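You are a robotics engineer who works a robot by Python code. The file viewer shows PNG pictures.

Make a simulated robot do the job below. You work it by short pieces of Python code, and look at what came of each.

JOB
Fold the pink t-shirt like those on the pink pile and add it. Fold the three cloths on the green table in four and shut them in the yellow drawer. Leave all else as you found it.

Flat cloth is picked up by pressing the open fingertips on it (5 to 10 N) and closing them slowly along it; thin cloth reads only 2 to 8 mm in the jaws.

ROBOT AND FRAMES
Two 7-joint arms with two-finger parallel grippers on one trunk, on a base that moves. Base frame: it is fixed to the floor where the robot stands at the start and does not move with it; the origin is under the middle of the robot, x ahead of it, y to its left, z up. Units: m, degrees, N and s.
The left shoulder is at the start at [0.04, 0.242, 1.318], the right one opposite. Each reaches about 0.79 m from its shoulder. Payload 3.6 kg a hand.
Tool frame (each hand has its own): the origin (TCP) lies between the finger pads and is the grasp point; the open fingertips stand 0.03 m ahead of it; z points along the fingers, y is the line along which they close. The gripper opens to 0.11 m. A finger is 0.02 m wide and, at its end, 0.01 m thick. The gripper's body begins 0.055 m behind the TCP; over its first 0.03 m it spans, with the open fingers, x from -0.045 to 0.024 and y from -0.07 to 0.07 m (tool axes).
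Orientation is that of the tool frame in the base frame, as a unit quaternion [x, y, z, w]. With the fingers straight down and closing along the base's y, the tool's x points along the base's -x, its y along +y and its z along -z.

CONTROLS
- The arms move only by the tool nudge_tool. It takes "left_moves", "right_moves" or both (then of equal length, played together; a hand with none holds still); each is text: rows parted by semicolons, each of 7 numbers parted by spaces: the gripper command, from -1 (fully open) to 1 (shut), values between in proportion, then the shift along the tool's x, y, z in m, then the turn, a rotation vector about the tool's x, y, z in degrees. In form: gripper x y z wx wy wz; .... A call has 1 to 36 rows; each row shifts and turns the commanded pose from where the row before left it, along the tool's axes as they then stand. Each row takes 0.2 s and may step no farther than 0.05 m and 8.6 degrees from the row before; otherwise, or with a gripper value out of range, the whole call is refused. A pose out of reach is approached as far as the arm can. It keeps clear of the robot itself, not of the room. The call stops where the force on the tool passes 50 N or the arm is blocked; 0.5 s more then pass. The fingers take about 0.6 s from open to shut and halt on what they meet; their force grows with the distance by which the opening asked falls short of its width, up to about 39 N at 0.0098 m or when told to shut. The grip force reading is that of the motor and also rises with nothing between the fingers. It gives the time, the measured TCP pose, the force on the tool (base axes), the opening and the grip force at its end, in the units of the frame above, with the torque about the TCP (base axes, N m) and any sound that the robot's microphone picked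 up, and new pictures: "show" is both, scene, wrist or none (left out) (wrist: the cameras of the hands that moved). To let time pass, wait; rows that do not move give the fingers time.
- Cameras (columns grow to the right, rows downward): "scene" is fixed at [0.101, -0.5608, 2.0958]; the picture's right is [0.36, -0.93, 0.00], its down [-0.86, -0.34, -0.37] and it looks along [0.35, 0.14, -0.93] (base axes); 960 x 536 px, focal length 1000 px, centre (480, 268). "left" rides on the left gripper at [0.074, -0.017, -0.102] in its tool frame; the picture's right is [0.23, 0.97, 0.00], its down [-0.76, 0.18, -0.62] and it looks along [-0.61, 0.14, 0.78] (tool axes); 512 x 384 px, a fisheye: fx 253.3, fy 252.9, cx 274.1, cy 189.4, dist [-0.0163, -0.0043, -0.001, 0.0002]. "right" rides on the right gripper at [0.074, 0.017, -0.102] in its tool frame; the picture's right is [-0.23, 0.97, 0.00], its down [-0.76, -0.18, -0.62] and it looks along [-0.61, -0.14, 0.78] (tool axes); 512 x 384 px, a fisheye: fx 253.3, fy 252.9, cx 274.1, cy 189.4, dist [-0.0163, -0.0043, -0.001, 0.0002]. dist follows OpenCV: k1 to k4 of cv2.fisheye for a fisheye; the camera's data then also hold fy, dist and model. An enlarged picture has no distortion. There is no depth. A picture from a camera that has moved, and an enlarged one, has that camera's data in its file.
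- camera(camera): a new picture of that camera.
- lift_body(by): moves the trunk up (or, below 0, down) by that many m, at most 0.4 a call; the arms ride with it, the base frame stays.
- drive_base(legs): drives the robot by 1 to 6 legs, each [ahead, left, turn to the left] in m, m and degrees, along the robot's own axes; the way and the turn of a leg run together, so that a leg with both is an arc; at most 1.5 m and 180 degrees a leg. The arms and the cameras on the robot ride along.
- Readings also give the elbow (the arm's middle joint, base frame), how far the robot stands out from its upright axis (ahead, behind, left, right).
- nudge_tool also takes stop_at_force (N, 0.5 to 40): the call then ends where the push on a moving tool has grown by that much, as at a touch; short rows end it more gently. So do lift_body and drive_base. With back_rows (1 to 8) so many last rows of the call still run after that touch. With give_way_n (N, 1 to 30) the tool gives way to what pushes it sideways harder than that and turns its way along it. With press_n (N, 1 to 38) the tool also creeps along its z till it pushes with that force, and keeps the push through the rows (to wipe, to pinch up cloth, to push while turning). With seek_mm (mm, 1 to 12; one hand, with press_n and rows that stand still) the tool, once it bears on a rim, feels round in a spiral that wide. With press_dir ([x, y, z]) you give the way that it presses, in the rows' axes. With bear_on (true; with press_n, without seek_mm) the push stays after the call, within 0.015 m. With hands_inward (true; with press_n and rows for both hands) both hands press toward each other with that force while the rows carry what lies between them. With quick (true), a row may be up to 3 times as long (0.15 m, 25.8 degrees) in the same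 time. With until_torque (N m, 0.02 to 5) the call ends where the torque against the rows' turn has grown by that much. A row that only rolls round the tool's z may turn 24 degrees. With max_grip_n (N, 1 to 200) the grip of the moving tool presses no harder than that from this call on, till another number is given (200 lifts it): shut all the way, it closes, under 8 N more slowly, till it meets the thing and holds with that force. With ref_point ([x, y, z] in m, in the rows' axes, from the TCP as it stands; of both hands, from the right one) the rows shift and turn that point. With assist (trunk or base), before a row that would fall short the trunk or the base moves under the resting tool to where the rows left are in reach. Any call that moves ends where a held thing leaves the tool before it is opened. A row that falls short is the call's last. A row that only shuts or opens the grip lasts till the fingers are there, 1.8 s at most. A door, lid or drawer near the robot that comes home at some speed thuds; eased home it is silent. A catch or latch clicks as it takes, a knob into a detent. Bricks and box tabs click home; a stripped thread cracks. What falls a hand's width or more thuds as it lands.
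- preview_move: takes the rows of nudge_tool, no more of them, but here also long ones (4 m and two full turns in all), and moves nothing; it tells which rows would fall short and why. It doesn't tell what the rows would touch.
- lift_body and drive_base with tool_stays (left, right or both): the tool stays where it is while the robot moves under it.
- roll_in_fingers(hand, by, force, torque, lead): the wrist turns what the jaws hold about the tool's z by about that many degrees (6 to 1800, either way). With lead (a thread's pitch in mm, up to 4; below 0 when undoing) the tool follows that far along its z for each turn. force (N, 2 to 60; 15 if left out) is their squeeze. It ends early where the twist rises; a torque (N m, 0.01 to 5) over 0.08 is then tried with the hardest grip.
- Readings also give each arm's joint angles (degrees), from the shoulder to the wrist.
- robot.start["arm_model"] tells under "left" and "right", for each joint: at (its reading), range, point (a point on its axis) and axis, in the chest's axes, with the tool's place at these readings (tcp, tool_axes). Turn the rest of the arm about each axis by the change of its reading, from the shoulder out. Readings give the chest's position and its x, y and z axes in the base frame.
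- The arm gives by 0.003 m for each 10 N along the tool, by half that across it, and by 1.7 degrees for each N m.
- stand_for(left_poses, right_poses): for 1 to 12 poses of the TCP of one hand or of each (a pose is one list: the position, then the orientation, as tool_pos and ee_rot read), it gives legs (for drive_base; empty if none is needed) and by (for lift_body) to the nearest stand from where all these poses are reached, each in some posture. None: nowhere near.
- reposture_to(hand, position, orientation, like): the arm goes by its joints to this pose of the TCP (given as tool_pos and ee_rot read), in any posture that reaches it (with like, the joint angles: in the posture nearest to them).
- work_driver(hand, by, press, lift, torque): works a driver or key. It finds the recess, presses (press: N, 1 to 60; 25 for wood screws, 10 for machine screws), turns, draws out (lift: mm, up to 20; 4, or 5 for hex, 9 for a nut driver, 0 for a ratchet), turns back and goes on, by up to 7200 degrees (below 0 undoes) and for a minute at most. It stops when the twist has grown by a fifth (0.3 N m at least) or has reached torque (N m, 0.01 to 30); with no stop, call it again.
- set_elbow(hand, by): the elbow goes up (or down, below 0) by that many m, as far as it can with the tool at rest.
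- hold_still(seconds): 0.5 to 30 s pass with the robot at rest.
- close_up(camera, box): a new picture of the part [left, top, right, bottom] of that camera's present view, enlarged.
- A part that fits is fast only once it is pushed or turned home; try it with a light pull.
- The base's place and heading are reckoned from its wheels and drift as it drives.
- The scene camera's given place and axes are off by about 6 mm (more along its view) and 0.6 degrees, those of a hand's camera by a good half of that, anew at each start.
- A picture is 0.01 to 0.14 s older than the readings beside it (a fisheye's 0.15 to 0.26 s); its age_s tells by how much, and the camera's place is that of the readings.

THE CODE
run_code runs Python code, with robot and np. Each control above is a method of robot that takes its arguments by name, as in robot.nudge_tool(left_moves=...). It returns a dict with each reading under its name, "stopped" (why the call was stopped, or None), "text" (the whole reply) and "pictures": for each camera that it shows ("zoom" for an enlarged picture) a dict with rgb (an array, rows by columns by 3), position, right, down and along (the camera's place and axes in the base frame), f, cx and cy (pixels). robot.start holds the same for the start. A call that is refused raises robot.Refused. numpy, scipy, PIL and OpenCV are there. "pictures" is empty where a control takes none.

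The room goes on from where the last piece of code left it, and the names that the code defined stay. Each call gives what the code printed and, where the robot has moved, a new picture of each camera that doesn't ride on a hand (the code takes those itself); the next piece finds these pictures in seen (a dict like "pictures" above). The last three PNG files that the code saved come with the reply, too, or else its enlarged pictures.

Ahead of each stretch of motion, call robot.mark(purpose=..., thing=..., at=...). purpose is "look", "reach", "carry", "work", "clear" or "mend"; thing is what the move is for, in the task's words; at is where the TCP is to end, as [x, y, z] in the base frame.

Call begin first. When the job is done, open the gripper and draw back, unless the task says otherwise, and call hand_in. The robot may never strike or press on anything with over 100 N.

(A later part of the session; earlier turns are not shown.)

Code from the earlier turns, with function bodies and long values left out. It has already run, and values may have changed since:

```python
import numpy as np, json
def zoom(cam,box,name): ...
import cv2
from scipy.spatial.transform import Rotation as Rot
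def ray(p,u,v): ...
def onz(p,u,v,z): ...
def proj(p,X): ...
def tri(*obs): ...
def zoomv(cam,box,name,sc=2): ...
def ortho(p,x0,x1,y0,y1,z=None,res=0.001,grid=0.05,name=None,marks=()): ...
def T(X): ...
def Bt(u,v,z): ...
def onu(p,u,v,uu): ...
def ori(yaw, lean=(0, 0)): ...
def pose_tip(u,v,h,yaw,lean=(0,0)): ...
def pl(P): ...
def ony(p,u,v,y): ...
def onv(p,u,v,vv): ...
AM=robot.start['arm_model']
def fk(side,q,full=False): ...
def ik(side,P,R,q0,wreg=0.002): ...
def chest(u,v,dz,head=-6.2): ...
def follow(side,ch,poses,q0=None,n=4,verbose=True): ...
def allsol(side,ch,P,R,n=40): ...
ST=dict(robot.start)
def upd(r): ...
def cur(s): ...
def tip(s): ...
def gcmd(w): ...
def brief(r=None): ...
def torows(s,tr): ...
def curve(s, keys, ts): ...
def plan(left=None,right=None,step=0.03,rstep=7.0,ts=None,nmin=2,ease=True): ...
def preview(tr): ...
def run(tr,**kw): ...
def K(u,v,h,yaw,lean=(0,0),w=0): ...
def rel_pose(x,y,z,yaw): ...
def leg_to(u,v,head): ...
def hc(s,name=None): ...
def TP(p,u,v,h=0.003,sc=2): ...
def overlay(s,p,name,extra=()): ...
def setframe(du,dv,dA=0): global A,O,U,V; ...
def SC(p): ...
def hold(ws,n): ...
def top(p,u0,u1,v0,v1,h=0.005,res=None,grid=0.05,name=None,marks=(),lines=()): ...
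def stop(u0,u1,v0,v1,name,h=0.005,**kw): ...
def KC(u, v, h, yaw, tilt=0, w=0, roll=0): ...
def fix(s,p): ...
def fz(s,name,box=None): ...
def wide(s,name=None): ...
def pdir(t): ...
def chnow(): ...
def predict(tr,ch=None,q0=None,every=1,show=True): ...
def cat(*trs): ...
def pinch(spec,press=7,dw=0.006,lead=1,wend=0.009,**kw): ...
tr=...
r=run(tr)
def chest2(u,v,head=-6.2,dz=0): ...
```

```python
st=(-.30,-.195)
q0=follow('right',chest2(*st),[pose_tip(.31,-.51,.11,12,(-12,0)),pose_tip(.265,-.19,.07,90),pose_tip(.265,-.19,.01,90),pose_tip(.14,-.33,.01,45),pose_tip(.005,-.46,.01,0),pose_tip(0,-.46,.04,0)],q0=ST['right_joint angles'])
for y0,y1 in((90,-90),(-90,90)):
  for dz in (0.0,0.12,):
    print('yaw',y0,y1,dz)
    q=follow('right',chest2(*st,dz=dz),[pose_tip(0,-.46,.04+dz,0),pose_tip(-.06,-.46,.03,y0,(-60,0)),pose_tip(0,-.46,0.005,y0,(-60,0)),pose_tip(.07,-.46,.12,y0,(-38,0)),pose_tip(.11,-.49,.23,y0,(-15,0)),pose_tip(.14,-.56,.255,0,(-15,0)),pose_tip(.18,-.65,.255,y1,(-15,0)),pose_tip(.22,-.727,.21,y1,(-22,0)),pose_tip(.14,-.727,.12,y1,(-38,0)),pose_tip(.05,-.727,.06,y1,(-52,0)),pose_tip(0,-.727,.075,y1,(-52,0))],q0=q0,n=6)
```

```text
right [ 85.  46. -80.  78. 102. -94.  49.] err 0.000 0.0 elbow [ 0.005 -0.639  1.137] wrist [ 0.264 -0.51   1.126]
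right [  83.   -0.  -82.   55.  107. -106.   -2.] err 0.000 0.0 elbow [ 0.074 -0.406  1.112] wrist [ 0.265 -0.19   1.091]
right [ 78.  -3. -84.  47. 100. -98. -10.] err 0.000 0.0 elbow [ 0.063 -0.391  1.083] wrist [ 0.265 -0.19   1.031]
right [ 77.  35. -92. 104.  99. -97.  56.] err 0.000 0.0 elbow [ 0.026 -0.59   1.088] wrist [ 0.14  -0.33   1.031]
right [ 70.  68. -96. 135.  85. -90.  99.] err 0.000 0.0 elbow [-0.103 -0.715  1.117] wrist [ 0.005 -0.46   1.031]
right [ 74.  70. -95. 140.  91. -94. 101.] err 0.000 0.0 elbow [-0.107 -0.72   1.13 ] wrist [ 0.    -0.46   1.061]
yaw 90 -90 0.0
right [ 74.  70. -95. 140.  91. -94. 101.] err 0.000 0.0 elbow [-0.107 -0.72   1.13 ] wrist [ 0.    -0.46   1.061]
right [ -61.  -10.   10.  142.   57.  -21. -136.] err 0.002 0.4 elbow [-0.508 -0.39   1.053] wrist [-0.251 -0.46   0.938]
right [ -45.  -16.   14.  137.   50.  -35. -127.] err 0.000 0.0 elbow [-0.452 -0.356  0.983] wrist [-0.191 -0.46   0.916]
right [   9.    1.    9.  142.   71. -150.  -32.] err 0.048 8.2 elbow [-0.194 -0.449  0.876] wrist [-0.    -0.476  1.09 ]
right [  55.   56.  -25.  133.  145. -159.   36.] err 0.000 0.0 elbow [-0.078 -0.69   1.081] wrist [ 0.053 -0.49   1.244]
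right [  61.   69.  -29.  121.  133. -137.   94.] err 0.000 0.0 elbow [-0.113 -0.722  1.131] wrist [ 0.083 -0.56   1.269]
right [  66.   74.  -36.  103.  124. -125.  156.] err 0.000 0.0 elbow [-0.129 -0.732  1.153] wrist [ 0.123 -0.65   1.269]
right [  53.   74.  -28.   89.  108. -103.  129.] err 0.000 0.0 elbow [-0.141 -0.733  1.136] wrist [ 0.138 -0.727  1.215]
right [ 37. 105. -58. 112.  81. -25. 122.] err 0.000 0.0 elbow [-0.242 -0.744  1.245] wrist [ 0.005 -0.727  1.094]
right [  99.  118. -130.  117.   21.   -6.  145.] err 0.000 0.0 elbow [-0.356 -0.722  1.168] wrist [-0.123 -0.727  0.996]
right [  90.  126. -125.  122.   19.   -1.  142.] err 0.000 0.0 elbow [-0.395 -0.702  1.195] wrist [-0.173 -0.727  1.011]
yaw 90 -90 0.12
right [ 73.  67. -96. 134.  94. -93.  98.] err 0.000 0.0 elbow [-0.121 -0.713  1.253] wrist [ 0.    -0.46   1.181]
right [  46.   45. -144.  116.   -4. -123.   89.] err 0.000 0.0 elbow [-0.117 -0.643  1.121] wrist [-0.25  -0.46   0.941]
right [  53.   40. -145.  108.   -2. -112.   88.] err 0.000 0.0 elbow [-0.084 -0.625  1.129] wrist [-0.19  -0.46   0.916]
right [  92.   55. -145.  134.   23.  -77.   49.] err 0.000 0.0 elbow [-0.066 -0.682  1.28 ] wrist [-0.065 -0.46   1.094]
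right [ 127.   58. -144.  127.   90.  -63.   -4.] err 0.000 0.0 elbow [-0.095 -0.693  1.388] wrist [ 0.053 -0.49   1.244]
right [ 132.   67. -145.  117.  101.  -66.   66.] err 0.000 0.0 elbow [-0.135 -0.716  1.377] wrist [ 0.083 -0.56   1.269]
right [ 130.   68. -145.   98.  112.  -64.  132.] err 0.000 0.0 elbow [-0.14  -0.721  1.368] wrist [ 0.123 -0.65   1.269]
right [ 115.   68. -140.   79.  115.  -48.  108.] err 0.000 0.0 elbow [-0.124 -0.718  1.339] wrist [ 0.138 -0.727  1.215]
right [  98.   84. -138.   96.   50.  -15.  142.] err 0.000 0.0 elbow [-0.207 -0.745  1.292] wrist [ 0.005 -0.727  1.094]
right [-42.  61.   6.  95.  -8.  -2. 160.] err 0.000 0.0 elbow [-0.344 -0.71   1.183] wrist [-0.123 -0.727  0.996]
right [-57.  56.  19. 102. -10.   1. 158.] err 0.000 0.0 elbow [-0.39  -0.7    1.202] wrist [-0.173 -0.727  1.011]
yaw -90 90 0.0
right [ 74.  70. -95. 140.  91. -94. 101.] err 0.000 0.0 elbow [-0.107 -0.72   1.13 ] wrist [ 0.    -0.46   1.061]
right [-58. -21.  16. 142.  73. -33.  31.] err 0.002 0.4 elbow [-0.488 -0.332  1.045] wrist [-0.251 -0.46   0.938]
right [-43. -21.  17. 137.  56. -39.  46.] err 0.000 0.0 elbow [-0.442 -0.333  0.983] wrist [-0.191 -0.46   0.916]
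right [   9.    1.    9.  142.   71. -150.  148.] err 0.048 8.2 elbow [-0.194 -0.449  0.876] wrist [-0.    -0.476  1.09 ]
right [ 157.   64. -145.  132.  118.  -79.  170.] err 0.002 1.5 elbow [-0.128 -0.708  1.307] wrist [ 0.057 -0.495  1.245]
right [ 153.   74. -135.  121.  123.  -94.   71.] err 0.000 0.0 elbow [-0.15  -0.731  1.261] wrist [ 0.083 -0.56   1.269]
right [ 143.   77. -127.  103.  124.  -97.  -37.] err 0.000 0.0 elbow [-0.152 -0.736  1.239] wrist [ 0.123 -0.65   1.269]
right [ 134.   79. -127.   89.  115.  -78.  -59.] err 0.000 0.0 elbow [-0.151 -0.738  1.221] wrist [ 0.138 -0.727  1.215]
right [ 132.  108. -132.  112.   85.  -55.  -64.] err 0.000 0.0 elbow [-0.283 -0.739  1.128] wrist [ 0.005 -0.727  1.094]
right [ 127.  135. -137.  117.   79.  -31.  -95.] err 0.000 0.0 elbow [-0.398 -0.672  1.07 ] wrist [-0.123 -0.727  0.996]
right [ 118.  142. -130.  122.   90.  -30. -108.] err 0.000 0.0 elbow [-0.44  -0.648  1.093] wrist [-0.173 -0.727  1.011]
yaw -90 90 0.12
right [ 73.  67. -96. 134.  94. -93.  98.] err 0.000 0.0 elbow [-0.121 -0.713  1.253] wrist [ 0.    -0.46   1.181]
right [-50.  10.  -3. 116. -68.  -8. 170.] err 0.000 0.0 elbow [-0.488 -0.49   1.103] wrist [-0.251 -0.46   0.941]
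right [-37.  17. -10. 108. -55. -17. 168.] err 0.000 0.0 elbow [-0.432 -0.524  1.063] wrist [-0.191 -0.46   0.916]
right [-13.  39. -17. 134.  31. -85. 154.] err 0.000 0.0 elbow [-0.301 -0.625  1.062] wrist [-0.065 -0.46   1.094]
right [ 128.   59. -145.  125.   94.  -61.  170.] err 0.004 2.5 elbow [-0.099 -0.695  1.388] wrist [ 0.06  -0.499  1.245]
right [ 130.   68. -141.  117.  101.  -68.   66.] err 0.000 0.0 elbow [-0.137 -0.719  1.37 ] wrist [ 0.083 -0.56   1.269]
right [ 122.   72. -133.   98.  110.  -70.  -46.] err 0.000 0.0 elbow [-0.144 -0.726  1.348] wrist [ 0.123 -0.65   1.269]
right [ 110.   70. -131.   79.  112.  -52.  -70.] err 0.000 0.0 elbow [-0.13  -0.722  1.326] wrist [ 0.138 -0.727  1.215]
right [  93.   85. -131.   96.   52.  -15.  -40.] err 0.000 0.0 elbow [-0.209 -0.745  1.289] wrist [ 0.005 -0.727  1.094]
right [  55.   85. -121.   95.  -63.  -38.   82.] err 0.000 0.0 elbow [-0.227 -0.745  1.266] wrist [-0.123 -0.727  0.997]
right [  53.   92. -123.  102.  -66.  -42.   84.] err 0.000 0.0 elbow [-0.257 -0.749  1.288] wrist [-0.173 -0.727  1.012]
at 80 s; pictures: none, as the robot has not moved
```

```python
_M={s:(np.array(AM[s]['point']),np.array([np.array(a)/np.linalg.norm(a) for a in AM[s]['axis']]),np.array(AM[s]['at']),np.array(AM[s]['tcp']),np.array(AM[s]['tool_axes']).T,np.array(AM[s]['range'])) for s in('left','right')}
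def _rod(a,t):
    Kx=np.array([[0,-a[2],a[1]],[a[2],0,-a[0]],[-a[1],a[0],0]]);return np.eye(3)+np.sin(t)*Kx+(1-np.cos(t))*Kx@Kx
def fkj(s,q):
    pt,ax,at,tc,ta,rg=_M[s];R=np.eye(3);t=np.zeros(3);ps=np.zeros((7,3));As=np.zeros((7,3))
    for i in range(7):
        ps[i]=R@pt[i]+t;As[i]=R@ax[i];Ri=_rod(ax[i],np.radians(q[i]-at[i]));t=R@(pt[i]-Ri@pt[i])+t;R=R@Ri
    P=R@tc+t;return P,R@ta,ps,np.vstack([np.cross(As,P-ps).T,0.2*As.T])
def ik2(s,P,R,q):
    rg=_M[s][5];q=np.array(q,float)
    for it in range(12):
        p,r,ps,J=fkj(s,q);E=R@r.T
        e=np.r_[P-p,0.2*cv2.Rodrigues(E)[0].ravel()]
        if np.linalg.norm(e)<3e-4:break
        free=np.ones(7)
        for _ in range(3):
            Jf=J*free;dq=np.degrees(Jf.T@np.linalg.solve(Jf@Jf.T+1e-5*np.eye(6),e))
            bad=((q+dq<rg[:,0]+2)|(q+dq>rg[:,1]-2))&(free>0)
            if not bad.any():break
            free[bad]=0
        q=np.clip(q+dq/max(1,abs(dq).max()/15),rg[:,0]+2,rg[:,1]-2)
    return q,np.linalg.norm(e),ps
def sim(s,ch,poses,q,verbose=False):
    c,C=ch;p,r,_,_=fkj(s,q);rg=_M[s][5];mx=0;mar=99;me=0;ev=9;path=0
    for P,R in [x[:2] for x in poses]:
        Pc=C.T@(P-c);Rc=C.T@R;w=cv2.Rodrigues(Rc@r.T)[0].ravel()
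        n=max(1,int(max(np.linalg.norm(Pc-p)/.03,np.degrees(np.linalg.norm(w))/8)+1))
        for k in range(1,n+1):
            q2,e,ps=ik2(s,p+(Pc-p)*k/n,cv2.Rodrigues(w*k/n)[0]@r,q)
            mx=max(mx,abs(q2-q).max());path+=abs(q2-q).max();q=q2;me=max(me,e);mar=min(mar,(q-rg[:,0]).min(),(rg[:,1]-q).min());ev=min(ev,T(C@ps[3]+c)[1])
        p,r=Pc,Rc
        if verbose:print(s,q.round(0),'err %.3f'%e,'elbow',T(C@ps[3]+c),'wrist',T(C@ps[5]+c))
    return q,dict(step=round(mx),margin=round(mar),err=round(me,3),elbv=ev,path=round(path))
qd=[70,68,-96,135,85,-90,99];res=[]
for y0,y1 in((90,-90),(-90,90),(90,270)):
 for su in(-.42,-.48,-.54):
  for sv in(-.12,-.2,-.28):
   for dz in(0,.12,.22):
    ym=(y0+y1)/2
    q,a=sim('right',chest2(su,sv,dz=dz),[pose_tip(-.06,-.44,.03,y0,(-60,0)),pose_tip(0,-.44,0.005,y0,(-60,0)),pose_tip(.06,-.44,.12,y0,(-38,0)),pose_tip(.06,-.46,.235,y0,(-15,0)),pose_tip(.06,-.50,.255,ym,(-15,0)),pose_tip(.06,-.56,.255,y1,(-15,0))],qd)
    if a['err']<.003: res.append((a['margin'],y0,y1,su,sv,dz,a,q.round(0)))
res.sort(key=lambda x:-x[0])
for x in res[:25]:print(x)
```

```text
(6, -90, 90, -0.54, -0.12, 0.12, {'step': 18, 'margin': 6, 'err': np.float64(0.0), 'elbv': np.float64(-0.651), 'path': 466}, array([  66.,   46.,  -45.,   64.,   93., -106.,  -49.]))
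(6, -90, 90, -0.54, -0.2, 0.12, {'step': 18, 'margin': 6, 'err': np.float64(0.0), 'elbv': np.float64(-0.724), 'path': 450}, array([  59.,   36.,  -33.,   73.,   88., -119.,  -35.]))
(6, -90, 90, -0.54, -0.2, 0.22, {'step': 57, 'margin': 6, 'err': np.float64(0.0), 'elbv': np.float64(-0.72), 'path': 587}, array([ 58.,  34., -52.,  56.,  81., -90., -50.]))
(4, -90, 90, -0.42, -0.12, 0.12, {'step': 31, 'margin': 4, 'err': np.float64(0.0), 'elbv': np.float64(-0.66), 'path': 510}, array([  34.,   57.,  -15.,  100.,  101., -121.,  -32.]))
(4, -90, 90, -0.48, -0.12, 0.12, {'step': 18, 'margin': 4, 'err': np.float64(0.0), 'elbv': np.float64(-0.656), 'path': 478}, array([  51.,   53.,  -31.,   84.,   97., -115.,  -39.]))
(4, -90, 90, -0.48, -0.12, 0.22, {'step': 38, 'margin': 4, 'err': np.float64(0.0), 'elbv': np.float64(-0.648), 'path': 534}, array([ 53.,  52., -56.,  70.,  90., -85., -53.]))
(4, -90, 90, -0.54, -0.28, 0.12, {'step': 17, 'margin': 4, 'err': np.float64(0.0), 'elbv': np.float64(-0.799), 'path': 434}, array([  57.,   25.,  -29.,   78.,   84., -129.,  -24.]))
(3, 90, -90, -0.48, -0.12, 0.22, {'step': 23, 'margin': 3, 'err': np.float64(0.0), 'elbv': np.float64(-0.635), 'path': 438}, array([ 102.,   46., -144.,   70.,  126.,  -43.,  114.]))
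(3, 90, -90, -0.48, -0.28, 0, {'step': 13, 'margin': 3, 'err': np.float64(0.0), 'elbv': np.float64(-0.791), 'path': 343}, array([ 147.,   40., -144.,  103.,  130.,  -67.,  152.]))
(3, 90, -90, -0.48, -0.28, 0.12, {'step': 15, 'margin': 3, 'err': np.float64(0.0), 'elbv': np.float64(-0.789), 'path': 356}, array([ 124.,   37., -144.,   96.,  115.,  -53.,  152.]))
(3, 90, -90, -0.48, -0.28, 0.22, {'step': 17, 'margin': 3, 'err': np.float64(0.0), 'elbv': np.float64(-0.788), 'path': 395}, array([ 104.,   31., -144.,   83.,  109.,  -42.,  149.]))
(3, 90, -90, -0.54, -0.12, 0, {'step': 15, 'margin': 3, 'err': np.float64(0.0), 'elbv': np.float64(-0.645), 'path': 391}, array([ 138.,   48., -144.,   73.,  140.,  -75.,  121.]))
(3, 90, -90, -0.54, -0.2, 0, {'step': 13, 'margin': 3, 'err': np.float64(0.0), 'elbv': np.float64(-0.714), 'path': 370}, array([ 140.,   42., -144.,   81.,  138.,  -71.,  132.]))
(3, 90, -90, -0.54, -0.2, 0.12, {'step': 19, 'margin': 3, 'err': np.float64(0.0), 'elbv': np.float64(-0.712), 'path': 397}, array([ 118.,   37., -144.,   73.,  132.,  -55.,  126.]))
(3, 90, -90, -0.54, -0.28, 0, {'step': 13, 'margin': 3, 'err': np.float64(0.0), 'elbv': np.float64(-0.79), 'path': 346}, array([ 140.,   32., -144.,   86.,  139.,  -66.,  141.]))
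(3, 90, -90, -0.54, -0.28, 0.12, {'step': 16, 'margin': 3, 'err': np.float64(0.0), 'elbv': np.float64(-0.788), 'path': 371}, array([ 118.,   29., -144.,   78.,  129.,  -53.,  138.]))
(3, 90, -90, -0.54, -0.28, 0.22, {'step': 20, 'margin': 3, 'err': np.float64(0.0), 'elbv': np.float64(-0.787), 'path': 440}, array([  98.,   23., -144.,   61.,  131.,  -45.,  129.]))
(3, -90, 90, -0.42, -0.12, 0.22, {'step': 36, 'margin': 3, 'err': np.float64(0.0), 'elbv': np.float64(-0.651), 'path': 544}, array([ 40.,  61., -47.,  88.,  89., -86., -46.]))
(3, -90, 90, -0.42, -0.2, 0.22, {'step': 43, 'margin': 3, 'err': np.float64(0.0), 'elbv': np.float64(-0.724), 'path': 547}, array([  32.,   48.,  -33.,   96.,   82., -104.,  -32.]))
(3, -90, 90, -0.48, -0.12, 0, {'step': 51, 'margin': 3, 'err': np.float64(0.0), 'elbv': np.float64(-0.668), 'path': 506}, array([  68.,   57.,  -29.,   90.,  120., -141.,  -19.]))
(3, -90, 90, -0.48, -0.28, 0.22, {'step': 36, 'margin': 3, 'err': np.float64(0.0), 'elbv': np.float64(-0.799), 'path': 545}, array([  39.,   28.,  -30.,   83.,   72., -113.,  -30.]))
(2, 90, -90, -0.42, -0.12, 0.12, {'step': 16, 'margin': 2, 'err': np.float64(0.0), 'elbv': np.float64(-0.643), 'path': 401}, array([ 130.,   67., -145.,  100.,  110.,  -64.,  135.]))
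(2, 90, -90, -0.42, -0.12, 0.22, {'step': 18, 'margin': 2, 'err': np.float64(0.0), 'elbv': np.float64(-0.636), 'path': 409}, array([ 107.,   57., -145.,   88.,  107.,  -44.,  128.]))
(2, 90, -90, -0.42, -0.2, 0.12, {'step': 15, 'margin': 2, 'err': np.float64(0.0), 'elbv': np.float64(-0.714), 'path': 367}, array([ 129.,   58., -145.,  108.,  106.,  -60.,  151.]))
(2, 90, -90, -0.42, -0.2, 0.22, {'step': 16, 'margin': 2, 'err': np.float64(0.0), 'elbv': np.float64(-0.713), 'path': 381}, array([ 108.,   50., -145.,   96.,   97.,  -44.,  149.]))
at 80 s; pictures: none, as the robot has not moved
```

```python
res=[]
def clampflip(vc,y0=90,y1=-90):
    return [pose_tip(-.05,vc,.03,y0,(-45,0)),pose_tip(-.005,vc,0.0,y0,(-45,0)),pose_tip(.06,vc,.11,y0,(-32,0)),pose_tip(.10,vc-.02,.22,y0,(-15,0)),pose_tip(.12,-.54,.25,(y0+y1)/2,(-15,0)),pose_tip(.16,-.64,.25,y1,(-15,0)),
            pose_tip(.22,-.727,.21,y1,(-22,0)),pose_tip(.14,-.727,.12,y1,(-35,0)),pose_tip(.05,-.727,.06,y1,(-45,0)),pose_tip(0,-.727,.08,y1,(-45,0))]
for su in(-.30,-.34,-.38,-.42):
  for sv in(-.15,-.21,-.27):
   for dz in(0,.08,.15):
    for vc in(-.38,-.45):
     for nm,qs in(('hi',[70,68,-96,135,85,-90,99]),('lo',[25,50,-50,135,75,-135,85])):
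      q,a=sim('right',chest2(su,sv,dz=dz),clampflip(vc),qs)
      if a['err']<.003: res.append((a['margin'],su,sv,dz,vc,nm,a,q.round(0)))
res.sort(key=lambda x:-x[0])
for x in res[:22]:print(x)
```

```text
(10, -0.38, -0.21, 0.15, -0.38, 'lo', {'step': 18, 'margin': 10, 'err': np.float64(0.0), 'elbv': np.float64(-0.745), 'path': 464}, array([-25.,  71., -16.,  94.,  11., -12., 157.]))
(10, -0.42, -0.21, 0.15, -0.38, 'lo', {'step': 24, 'margin': 10, 'err': np.float64(0.001), 'elbv': np.float64(-0.742), 'path': 484}, array([ -6.,  71., -30.,  89.,  27., -13., 144.]))
(10, -0.42, -0.21, 0.15, -0.45, 'lo', {'step': 24, 'margin': 10, 'err': np.float64(0.001), 'elbv': np.float64(-0.742), 'path': 510}, array([ -6.,  71., -32.,  89.,  24., -12., 146.]))
(9, -0.34, -0.15, 0.15, -0.38, 'lo', {'step': 24, 'margin': 9, 'err': np.float64(0.0), 'elbv': np.float64(-0.69), 'path': 489}, array([-40.,  69.,   1.,  87., 122.,  -5.,  39.]))
(9, -0.34, -0.15, 0.15, -0.45, 'lo', {'step': 25, 'margin': 9, 'err': np.float64(0.0), 'elbv': np.float64(-0.69), 'path': 521}, array([-40.,  69.,   1.,  87., 122.,  -5.,  39.]))
(9, -0.38, -0.15, 0.15, -0.38, 'lo', {'step': 23, 'margin': 9, 'err': np.float64(0.0), 'elbv': np.float64(-0.688), 'path': 495}, array([-21.,  73., -19.,  82., 128.,  -3.,  38.]))
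(9, -0.38, -0.15, 0.15, -0.45, 'lo', {'step': 23, 'margin': 9, 'err': np.float64(0.0), 'elbv': np.float64(-0.688), 'path': 524}, array([-21.,  74., -19.,  82., 129.,  -3.,  37.]))
(9, -0.38, -0.21, 0.15, -0.45, 'lo', {'step': 19, 'margin': 9, 'err': np.float64(0.0), 'elbv': np.float64(-0.745), 'path': 493}, array([-24.,  72., -16.,  94.,   9., -11., 160.]))
(8, -0.3, -0.15, 0.15, -0.38, 'lo', {'step': 12, 'margin': 8, 'err': np.float64(0.0), 'elbv': np.float64(-0.703), 'path': 448}, array([ 15.,  89., -82.,  90.,  85.,  29.,  80.]))
(8, -0.38, -0.15, 0.08, -0.38, 'lo', {'step': 19, 'margin': 8, 'err': np.float64(0.0), 'elbv': np.float64(-0.705), 'path': 451}, array([ 26.,  95., -76.,  97.,  96.,  12.,  79.]))
(7, -0.3, -0.15, 0.15, -0.45, 'lo', {'step': 13, 'margin': 7, 'err': np.float64(0.0), 'elbv': np.float64(-0.703), 'path': 481}, array([ 15.,  89., -82.,  90.,  85.,  29.,  80.]))
(7, -0.38, -0.15, 0.08, -0.45, 'lo', {'step': 19, 'margin': 7, 'err': np.float64(0.0), 'elbv': np.float64(-0.705), 'path': 478}, array([ 26.,  95., -75.,  97.,  96.,  12.,  79.]))
(7, -0.38, -0.21, 0.08, -0.38, 'lo', {'step': 50, 'margin': 7, 'err': np.float64(0.0), 'elbv': np.float64(-0.76), 'path': 514}, array([-59.,  74.,  24., 108.,  28., -16., 146.]))
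(7, -0.38, -0.27, 0.15, -0.45, 'lo', {'step': 17, 'margin': 7, 'err': np.float64(0.0), 'elbv': np.float64(-0.798), 'path': 471}, array([-22.,  68., -19., 104.,   7., -24., 165.]))
(6, -0.3, -0.15, 0.15, -0.38, 'hi', {'step': 36, 'margin': 6, 'err': np.float64(0.0), 'elbv': np.float64(-0.703), 'path': 438}, array([ 28.,  89., -96.,  90.,  85.,  29.,  80.]))
(6, -0.3, -0.15, 0.15, -0.45, 'hi', {'step': 33, 'margin': 6, 'err': np.float64(0.0), 'elbv': np.float64(-0.703), 'path': 483}, array([ 30.,  89., -98.,  90.,  85.,  29.,  80.]))
(6, -0.34, -0.15, 0.08, -0.38, 'lo', {'step': 70, 'margin': 6, 'err': np.float64(0.001), 'elbv': np.float64(-0.704), 'path': 552}, array([  75.,  101., -123.,  101.,   88.,    9.,   81.]))
(6, -0.38, -0.15, 0.08, -0.45, 'hi', {'step': 19, 'margin': 6, 'err': np.float64(0.0), 'elbv': np.float64(-0.705), 'path': 477}, array([  72.,   96., -117.,   97.,  100.,    6.,   74.]))
(6, -0.38, -0.21, 0.08, -0.45, 'lo', {'step': 51, 'margin': 6, 'err': np.float64(0.0), 'elbv': np.float64(-0.76), 'path': 544}, array([-60.,  75.,  25., 108.,  26., -16., 149.]))
(6, -0.42, -0.21, 0.08, -0.38, 'hi', {'step': 47, 'margin': 6, 'err': np.float64(0.0), 'elbv': np.float64(-0.762), 'path': 552}, array([-42.,  84.,   5., 103.,  17., -16., 165.]))
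(5, -0.34, -0.15, 0.08, -0.45, 'lo', {'step': 69, 'margin': 5, 'err': np.float64(0.001), 'elbv': np.float64(-0.704), 'path': 582}, array([  72.,  101., -121.,  101.,   88.,    9.,   81.]))
(5, -0.34, -0.21, 0.15, -0.45, 'lo', {'step': 22, 'margin': 5, 'err': np.float64(0.0), 'elbv': np.float64(-0.75), 'path': 510}, array([-42.,  69.,  -2.,  99.,  -3., -10., 167.]))
at 80 s; pictures: none, as the robot has not moved
```

```python
robot.mark(purpose='reach',thing='pink t-shirt',at=Bt(.265,-.18,.87).tolist())
r=upd(robot.drive_base(legs=[leg_to(-.29,-.205,-6.2)]));brief(r)
tr=plan(right=[K(.275,-.28,.095,60,w=.08),K(.265,-.185,.062,87.6,w=.09)],step=0.04,ts=[0,.68,1])
predict(tr);pv=preview(tr)
if 'every row is in reach' in pv['text']:
    r=run(tr);brief(r)
    wr=wide('right','z2.png');wl=wide('left','z3.png')
    top(wr,0.1,0.45,-0.35,0.02,name='z1.png',h=0.015)
```

```text
left tip [0.182 0.012 0.099] w 0.051 gf 0.0 F [0.2, -0.3, -0.5] q [69.4, 49.5, -65.1, 106.3, 113.6, -108.1, 83.6] elb [-0.019  0.259  1.091]
right tip [ 0.324 -0.522  0.112] w 0.0297 gf 0.1 F [-0.1, 0.2, 0.2] q [84.4, 46.2, -78.3, 76.8, 104.4, -92.8, 45.8] elb [ 0.013 -0.65   1.137]
t 81.9 base [0.1553, -0.2036, -6.2] chest [0.2061, -0.2083, 1.1903]
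right end q [  82.   -1.  -83.   55.  106. -105.    2.] maxerr [0. 0.] elbow v min -0.645 z 1.11..1.14 u max 0.09 end elbow [ 0.083 -0.409  1.106] wrist end [ 0.265 -0.185  1.083] z max 1.13
every row is in reach
left tip [0.182 0.013 0.099] w 0.051 gf 0.2 F [-0.1, -0.2, -0.5] q [69.4, 49.4, -65.1, 106.3, 113.6, -108.1, 83.7] elb [-0.019  0.259  1.091]
right tip [ 0.264 -0.185  0.063] w 0.0896 gf 0.0 F [0.2, -0.1, 0.3] q [82.0, -1.2, -81.7, 55.9, 105.6, -106.4, 2.4] elb [ 0.081 -0.41   1.104]
t 84.7 base [0.1553, -0.2035, -6.2] chest [0.2055, -0.2079, 1.1903]
at 85 s; pictures: scene, z2.png, z3.png, z1.png
```

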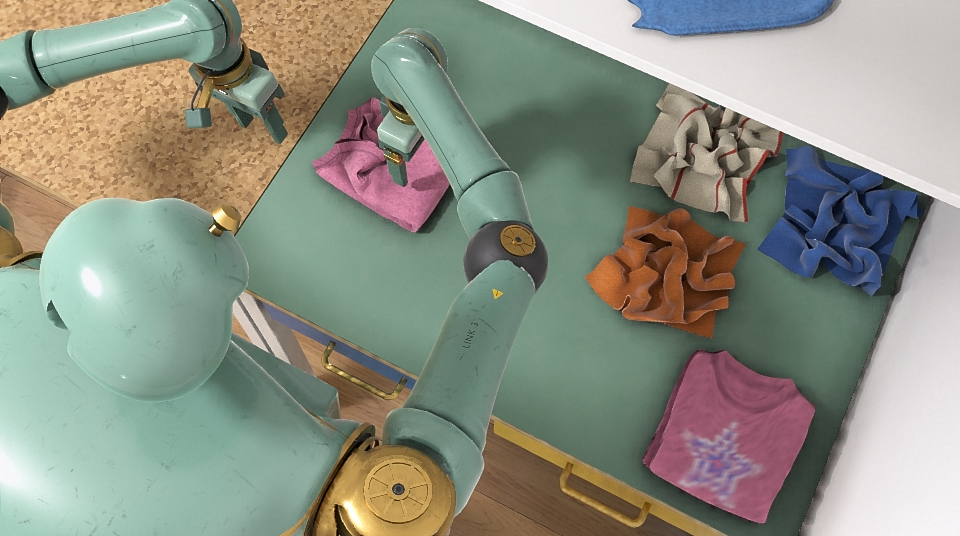

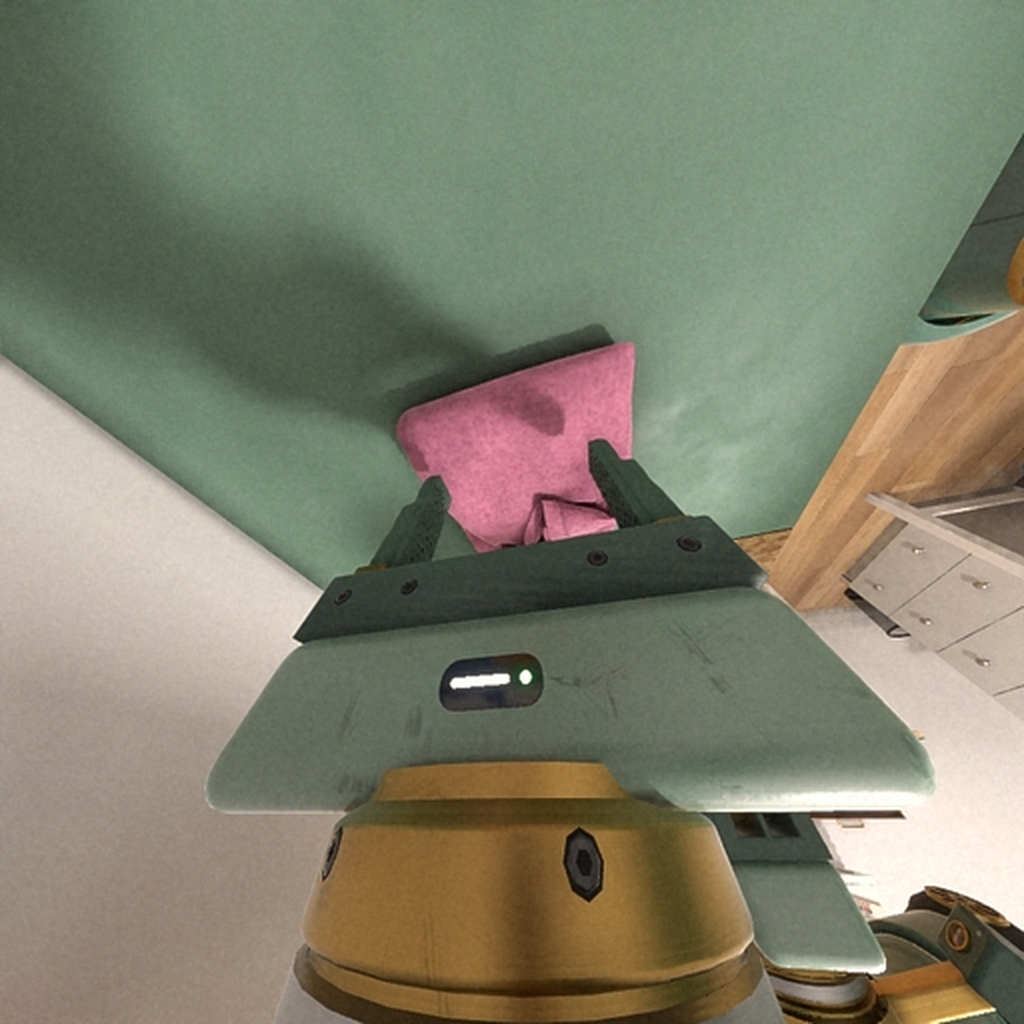

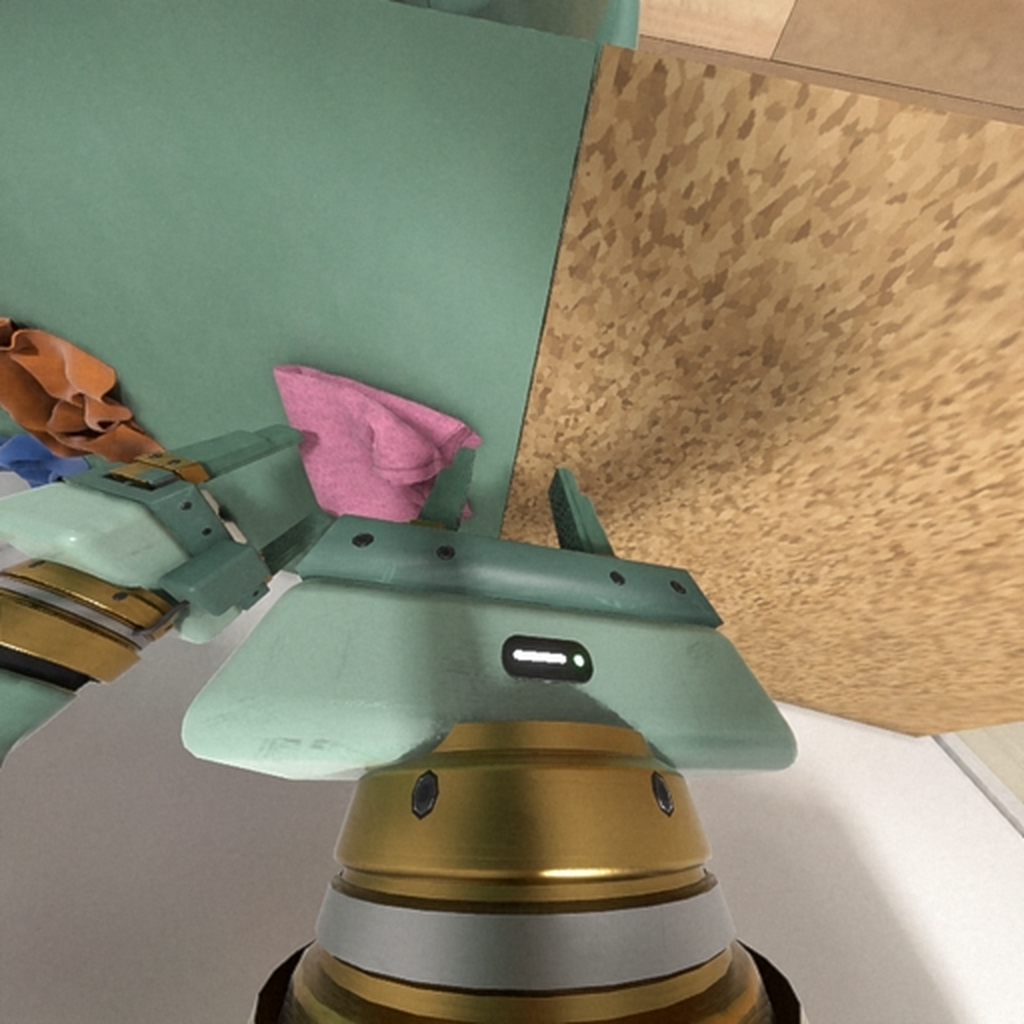

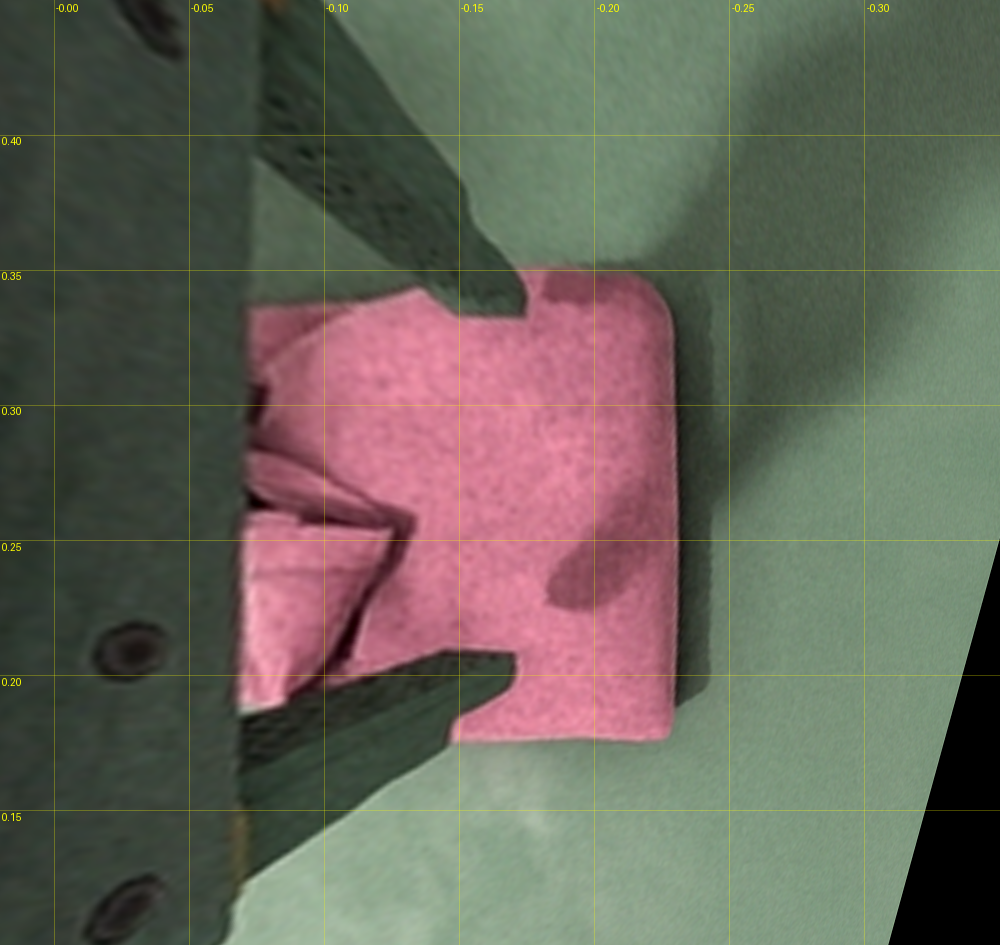

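```python
print([TP(wr,*uv,h=0) for uv in [(1022,135),(900,345),(790,535)]],[TP(wl,*uv,h=0) for uv in [(598,44),(400,0),(502,535)]])
tr=plan(right=[K(.261,-.18,.018,89,w=.09)],step=0.015)
r=run(tr);brief(r)
r=run(hold({'right':.09},5),press_n=5);brief(r)
wr=wide('right','z2.png')
```

```text
[array([ 0.001, -0.259]), array([-0.001, -0.175]), array([-0.007,  0.01 ])] [array([-0.002,  0.003]), array([-0.003, -0.097]), array([0.335, 0.008])]
left tip [0.182 0.013 0.099] w 0.051 gf 0.0 F [-0.1, -0.2, -0.5] q [69.4, 49.4, -65.1, 106.3, 113.6, -108.1, 83.6] elb [-0.019  0.259  1.091]
right tip [ 0.261 -0.18   0.018] w 0.0896 gf 0.1 F [-0.1, -0.4, 1.2] q [77.7, -3.5, -82.7, 51.3, 99.2, -100.6, -3.0] elb [ 0.073 -0.396  1.082]
t 85.9 base [0.1553, -0.2035, -6.2] chest [0.2053, -0.208, 1.1903]
left tip [0.182 0.013 0.099] w 0.051 gf 0.0 F [-0.1, -0.1, -0.4] q [69.4, 49.4, -65.1, 106.3, 113.6, -108.1, 83.6] elb [-0.019  0.259  1.091]
right tip [ 0.261 -0.18   0.015] w 0.0896 gf 0.2 F [-0.1, -0.4, 2.0] q [77.3, -3.7, -82.7, 50.7, 98.8, -100.0, -3.6] elb [ 0.072 -0.396  1.08 ]
t 87.5 base [0.1553, -0.2035, -6.2] chest [0.2053, -0.208, 1.1903]
at 88 s; pictures: scene, z2.png
```

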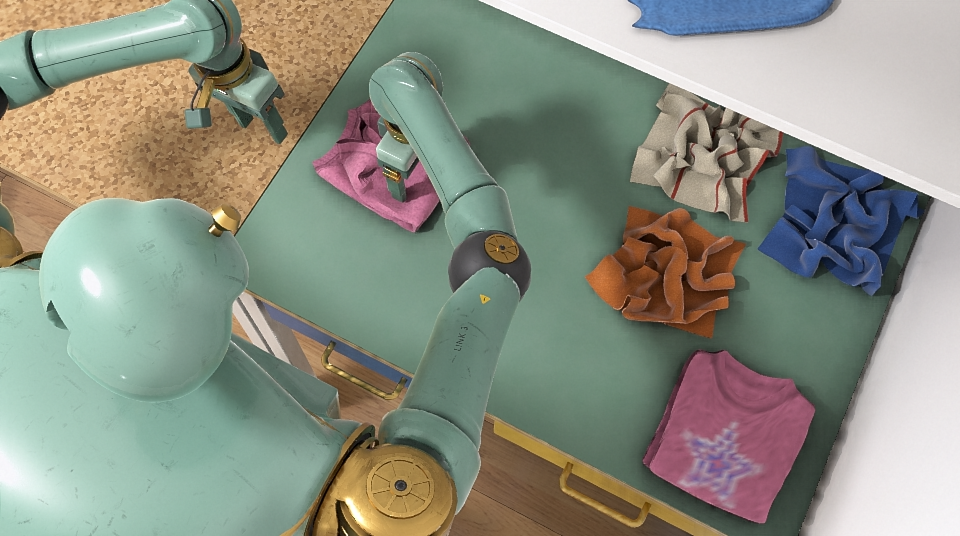

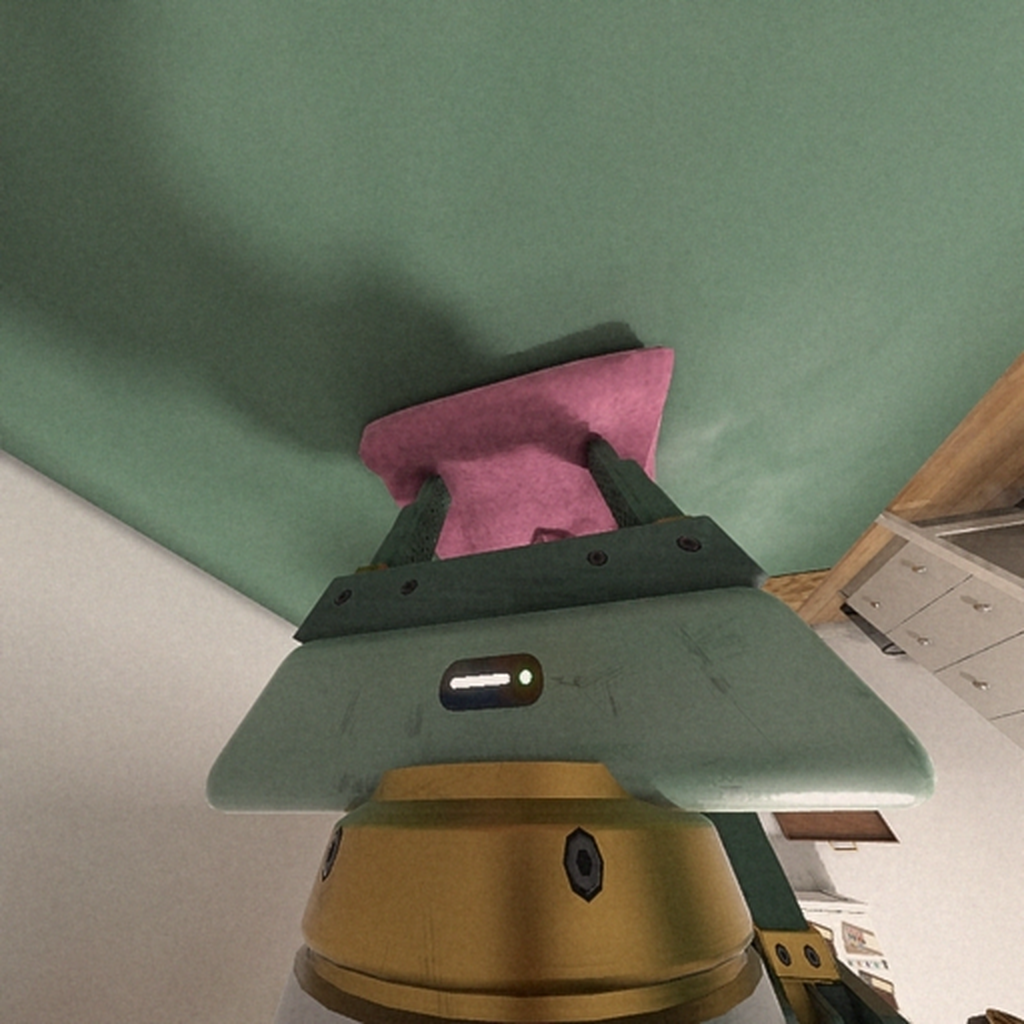

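```python
robot.mark(purpose='carry',thing='pink t-shirt',at=Bt(.012,-.41,.845).tolist())
def arcK(t,h): 
    a=t*np.pi/2
    return K(.010+.251*np.cos(a),-.18-.23*np.sin(a),h,89*(1-t),w=.09)
tr=plan(right=[arcK(t,.014) for t in (.08,.16,.25)],step=0.016)
r=run(tr,press_n=4);brief(r)
wr=wide('right','z2.png');wl=wide('left','z3.png')
```

```text
left tip [0.182 0.013 0.099] w 0.051 gf 0.0 F [-0.1, -0.2, -0.5] q [69.4, 49.5, -65.1, 106.3, 113.6, -108.1, 83.6] elb [-0.019  0.259  1.091]
right tip [ 0.242 -0.268  0.012] w 0.0896 gf 0.1 F [0.9, 0.6, 3.2] q [75.9, 14.9, -83.6, 73.1, 100.9, -101.5, 22.6] elb [ 0.069 -0.496  1.073]
t 89.5 base [0.1553, -0.2035, -6.2] chest [0.2054, -0.2077, 1.1903]
at 90 s; pictures: scene, z2.png, z3.png
```

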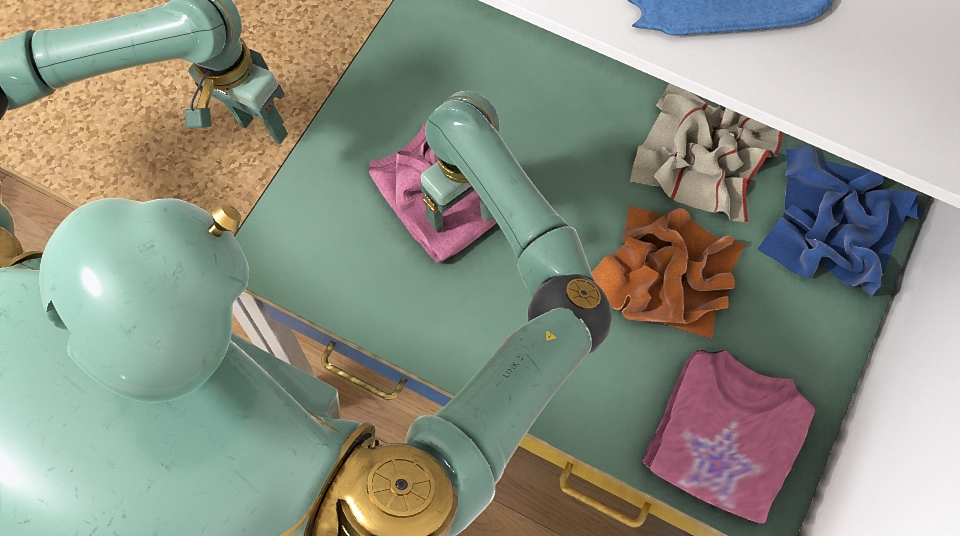

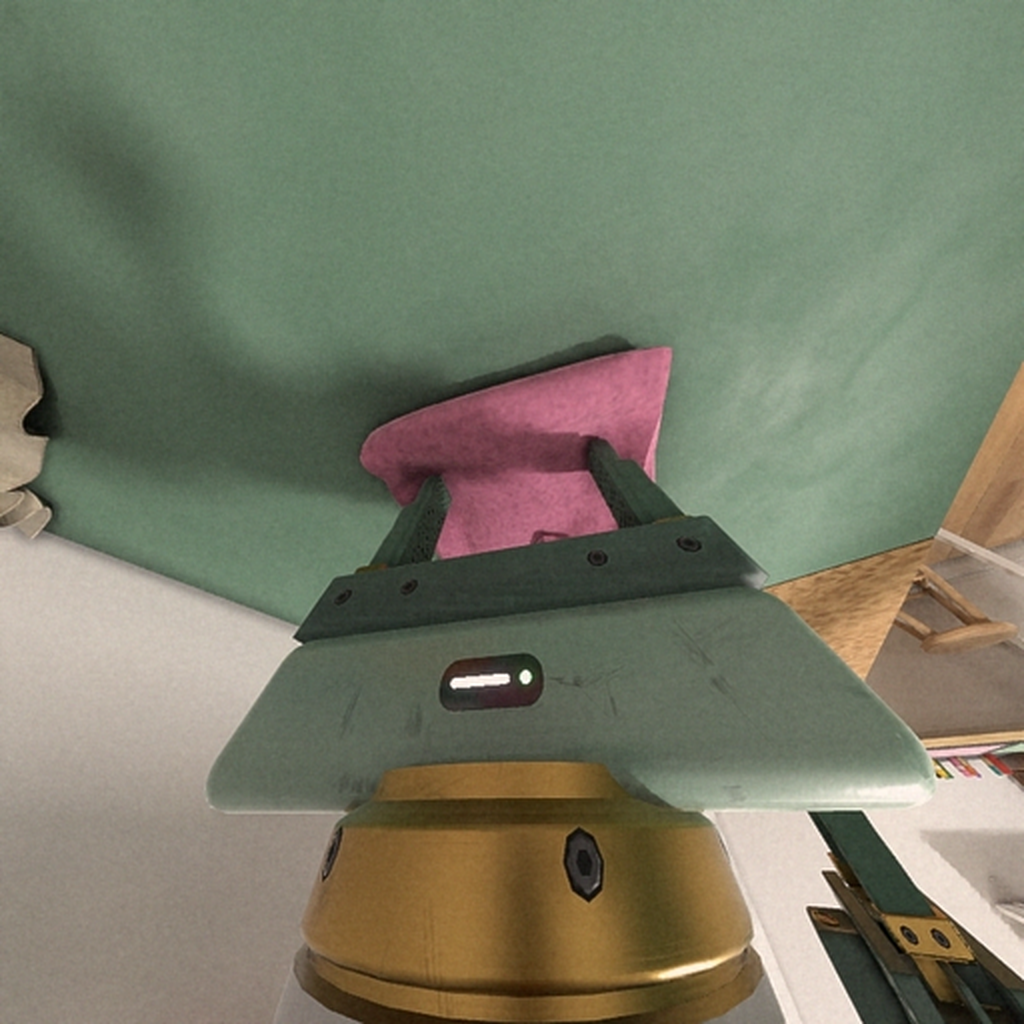

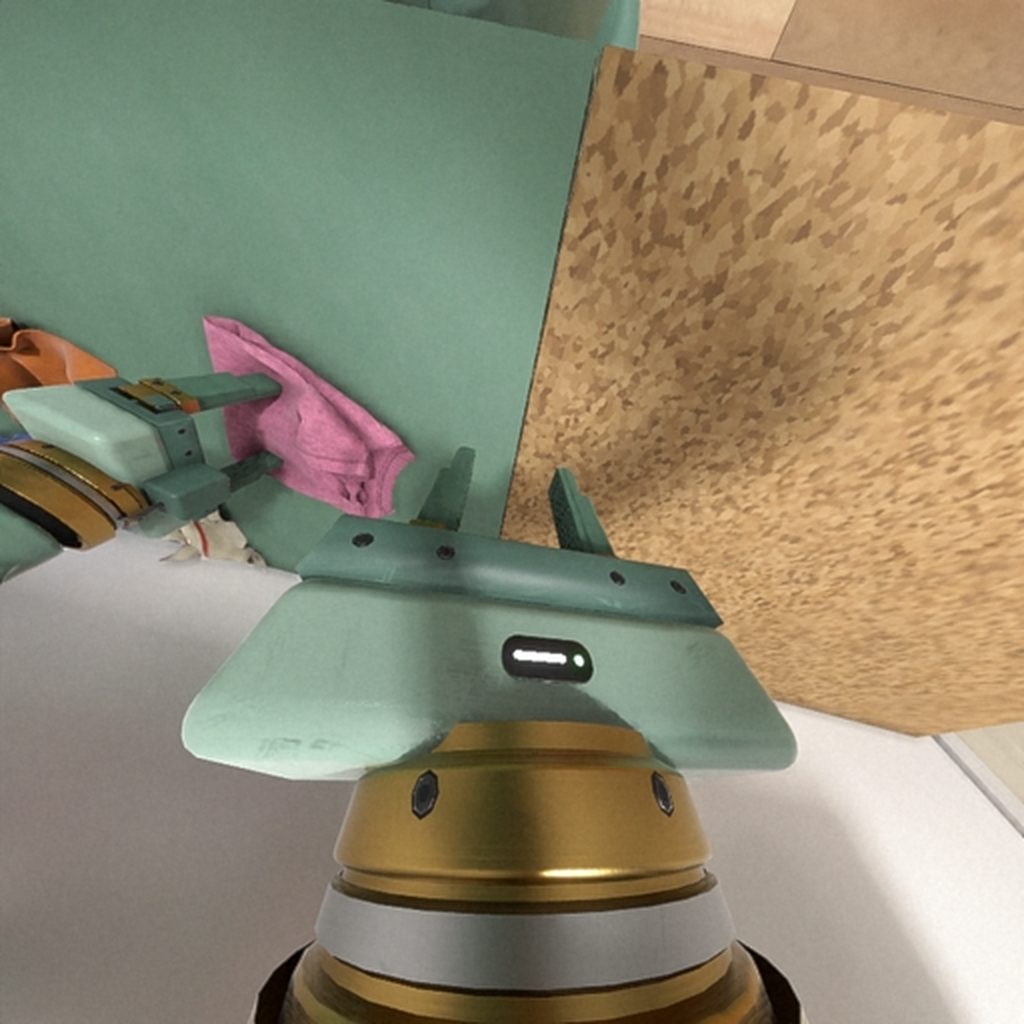

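```python
tr=plan(right=[arcK(t,.012) for t in np.linspace(.325,1,10)],step=0.022)
predict(tr);pv=preview(tr)
if 'every row is in reach' in pv['text']:
    r=run(tr,press_n=3.5);brief(r)
    robot.mark(purpose='clear',thing='pink t-shirt',at=Bt(.01,-.41,.885).tolist())
    r=run(plan(right=[K(.010,-.41,.055,0,w=.085)],step=0.02));brief(r)
    wr=wide('right','z2.png');wl=wide('left','z3.png')
    top(wr,-0.1,0.25,-0.6,-0.25,name='z1.png',h=0.015)
```

```text
right end q [ 68.  56. -94. 136.  87. -99. 113.] maxerr [0. 0.] elbow v min -0.688 z 1.07..1.09 u max 0.07 end elbow [-0.049 -0.688  1.086] wrist end [ 0.01  -0.41   1.033] z max 1.03
every row is in reach
left tip [0.182 0.012 0.099] w 0.051 gf 0.0 F [-0.1, -0.2, -0.3] q [69.4, 49.4, -65.1, 106.3, 113.6, -108.1, 83.6] elb [-0.019  0.259  1.091]
right tip [ 0.01  -0.41   0.011] w 0.0896 gf 0.0 F [1.1, -0.3, 2.9] q [67.9, 56.3, -94.4, 136.7, 86.7, -99.3, 113.8] elb [-0.049 -0.688  1.086]
t 94.8 base [0.1553, -0.2035, -6.2] chest [0.2053, -0.2079, 1.1903]
left tip [0.182 0.012 0.099] w 0.051 gf 0.0 F [-0.1, -0.2, -0.4] q [69.4, 49.4, -65.1, 106.3, 113.6, -108.1, 83.6] elb [-0.019  0.259  1.091]
right tip [ 0.01  -0.41   0.054] w 0.0837 gf 0.0 F [-0.1, 0.0, 0.6] q [74.7, 57.4, -92.7, 140.8, 97.0, -103.9, 117.7] elb [-0.042 -0.693  1.109]
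t 96.0 base [0.1553, -0.2035, -6.2] chest [0.2052, -0.2081, 1.1903]
at 96 s; pictures: scene, z2.png, z3.png, z1.png
```

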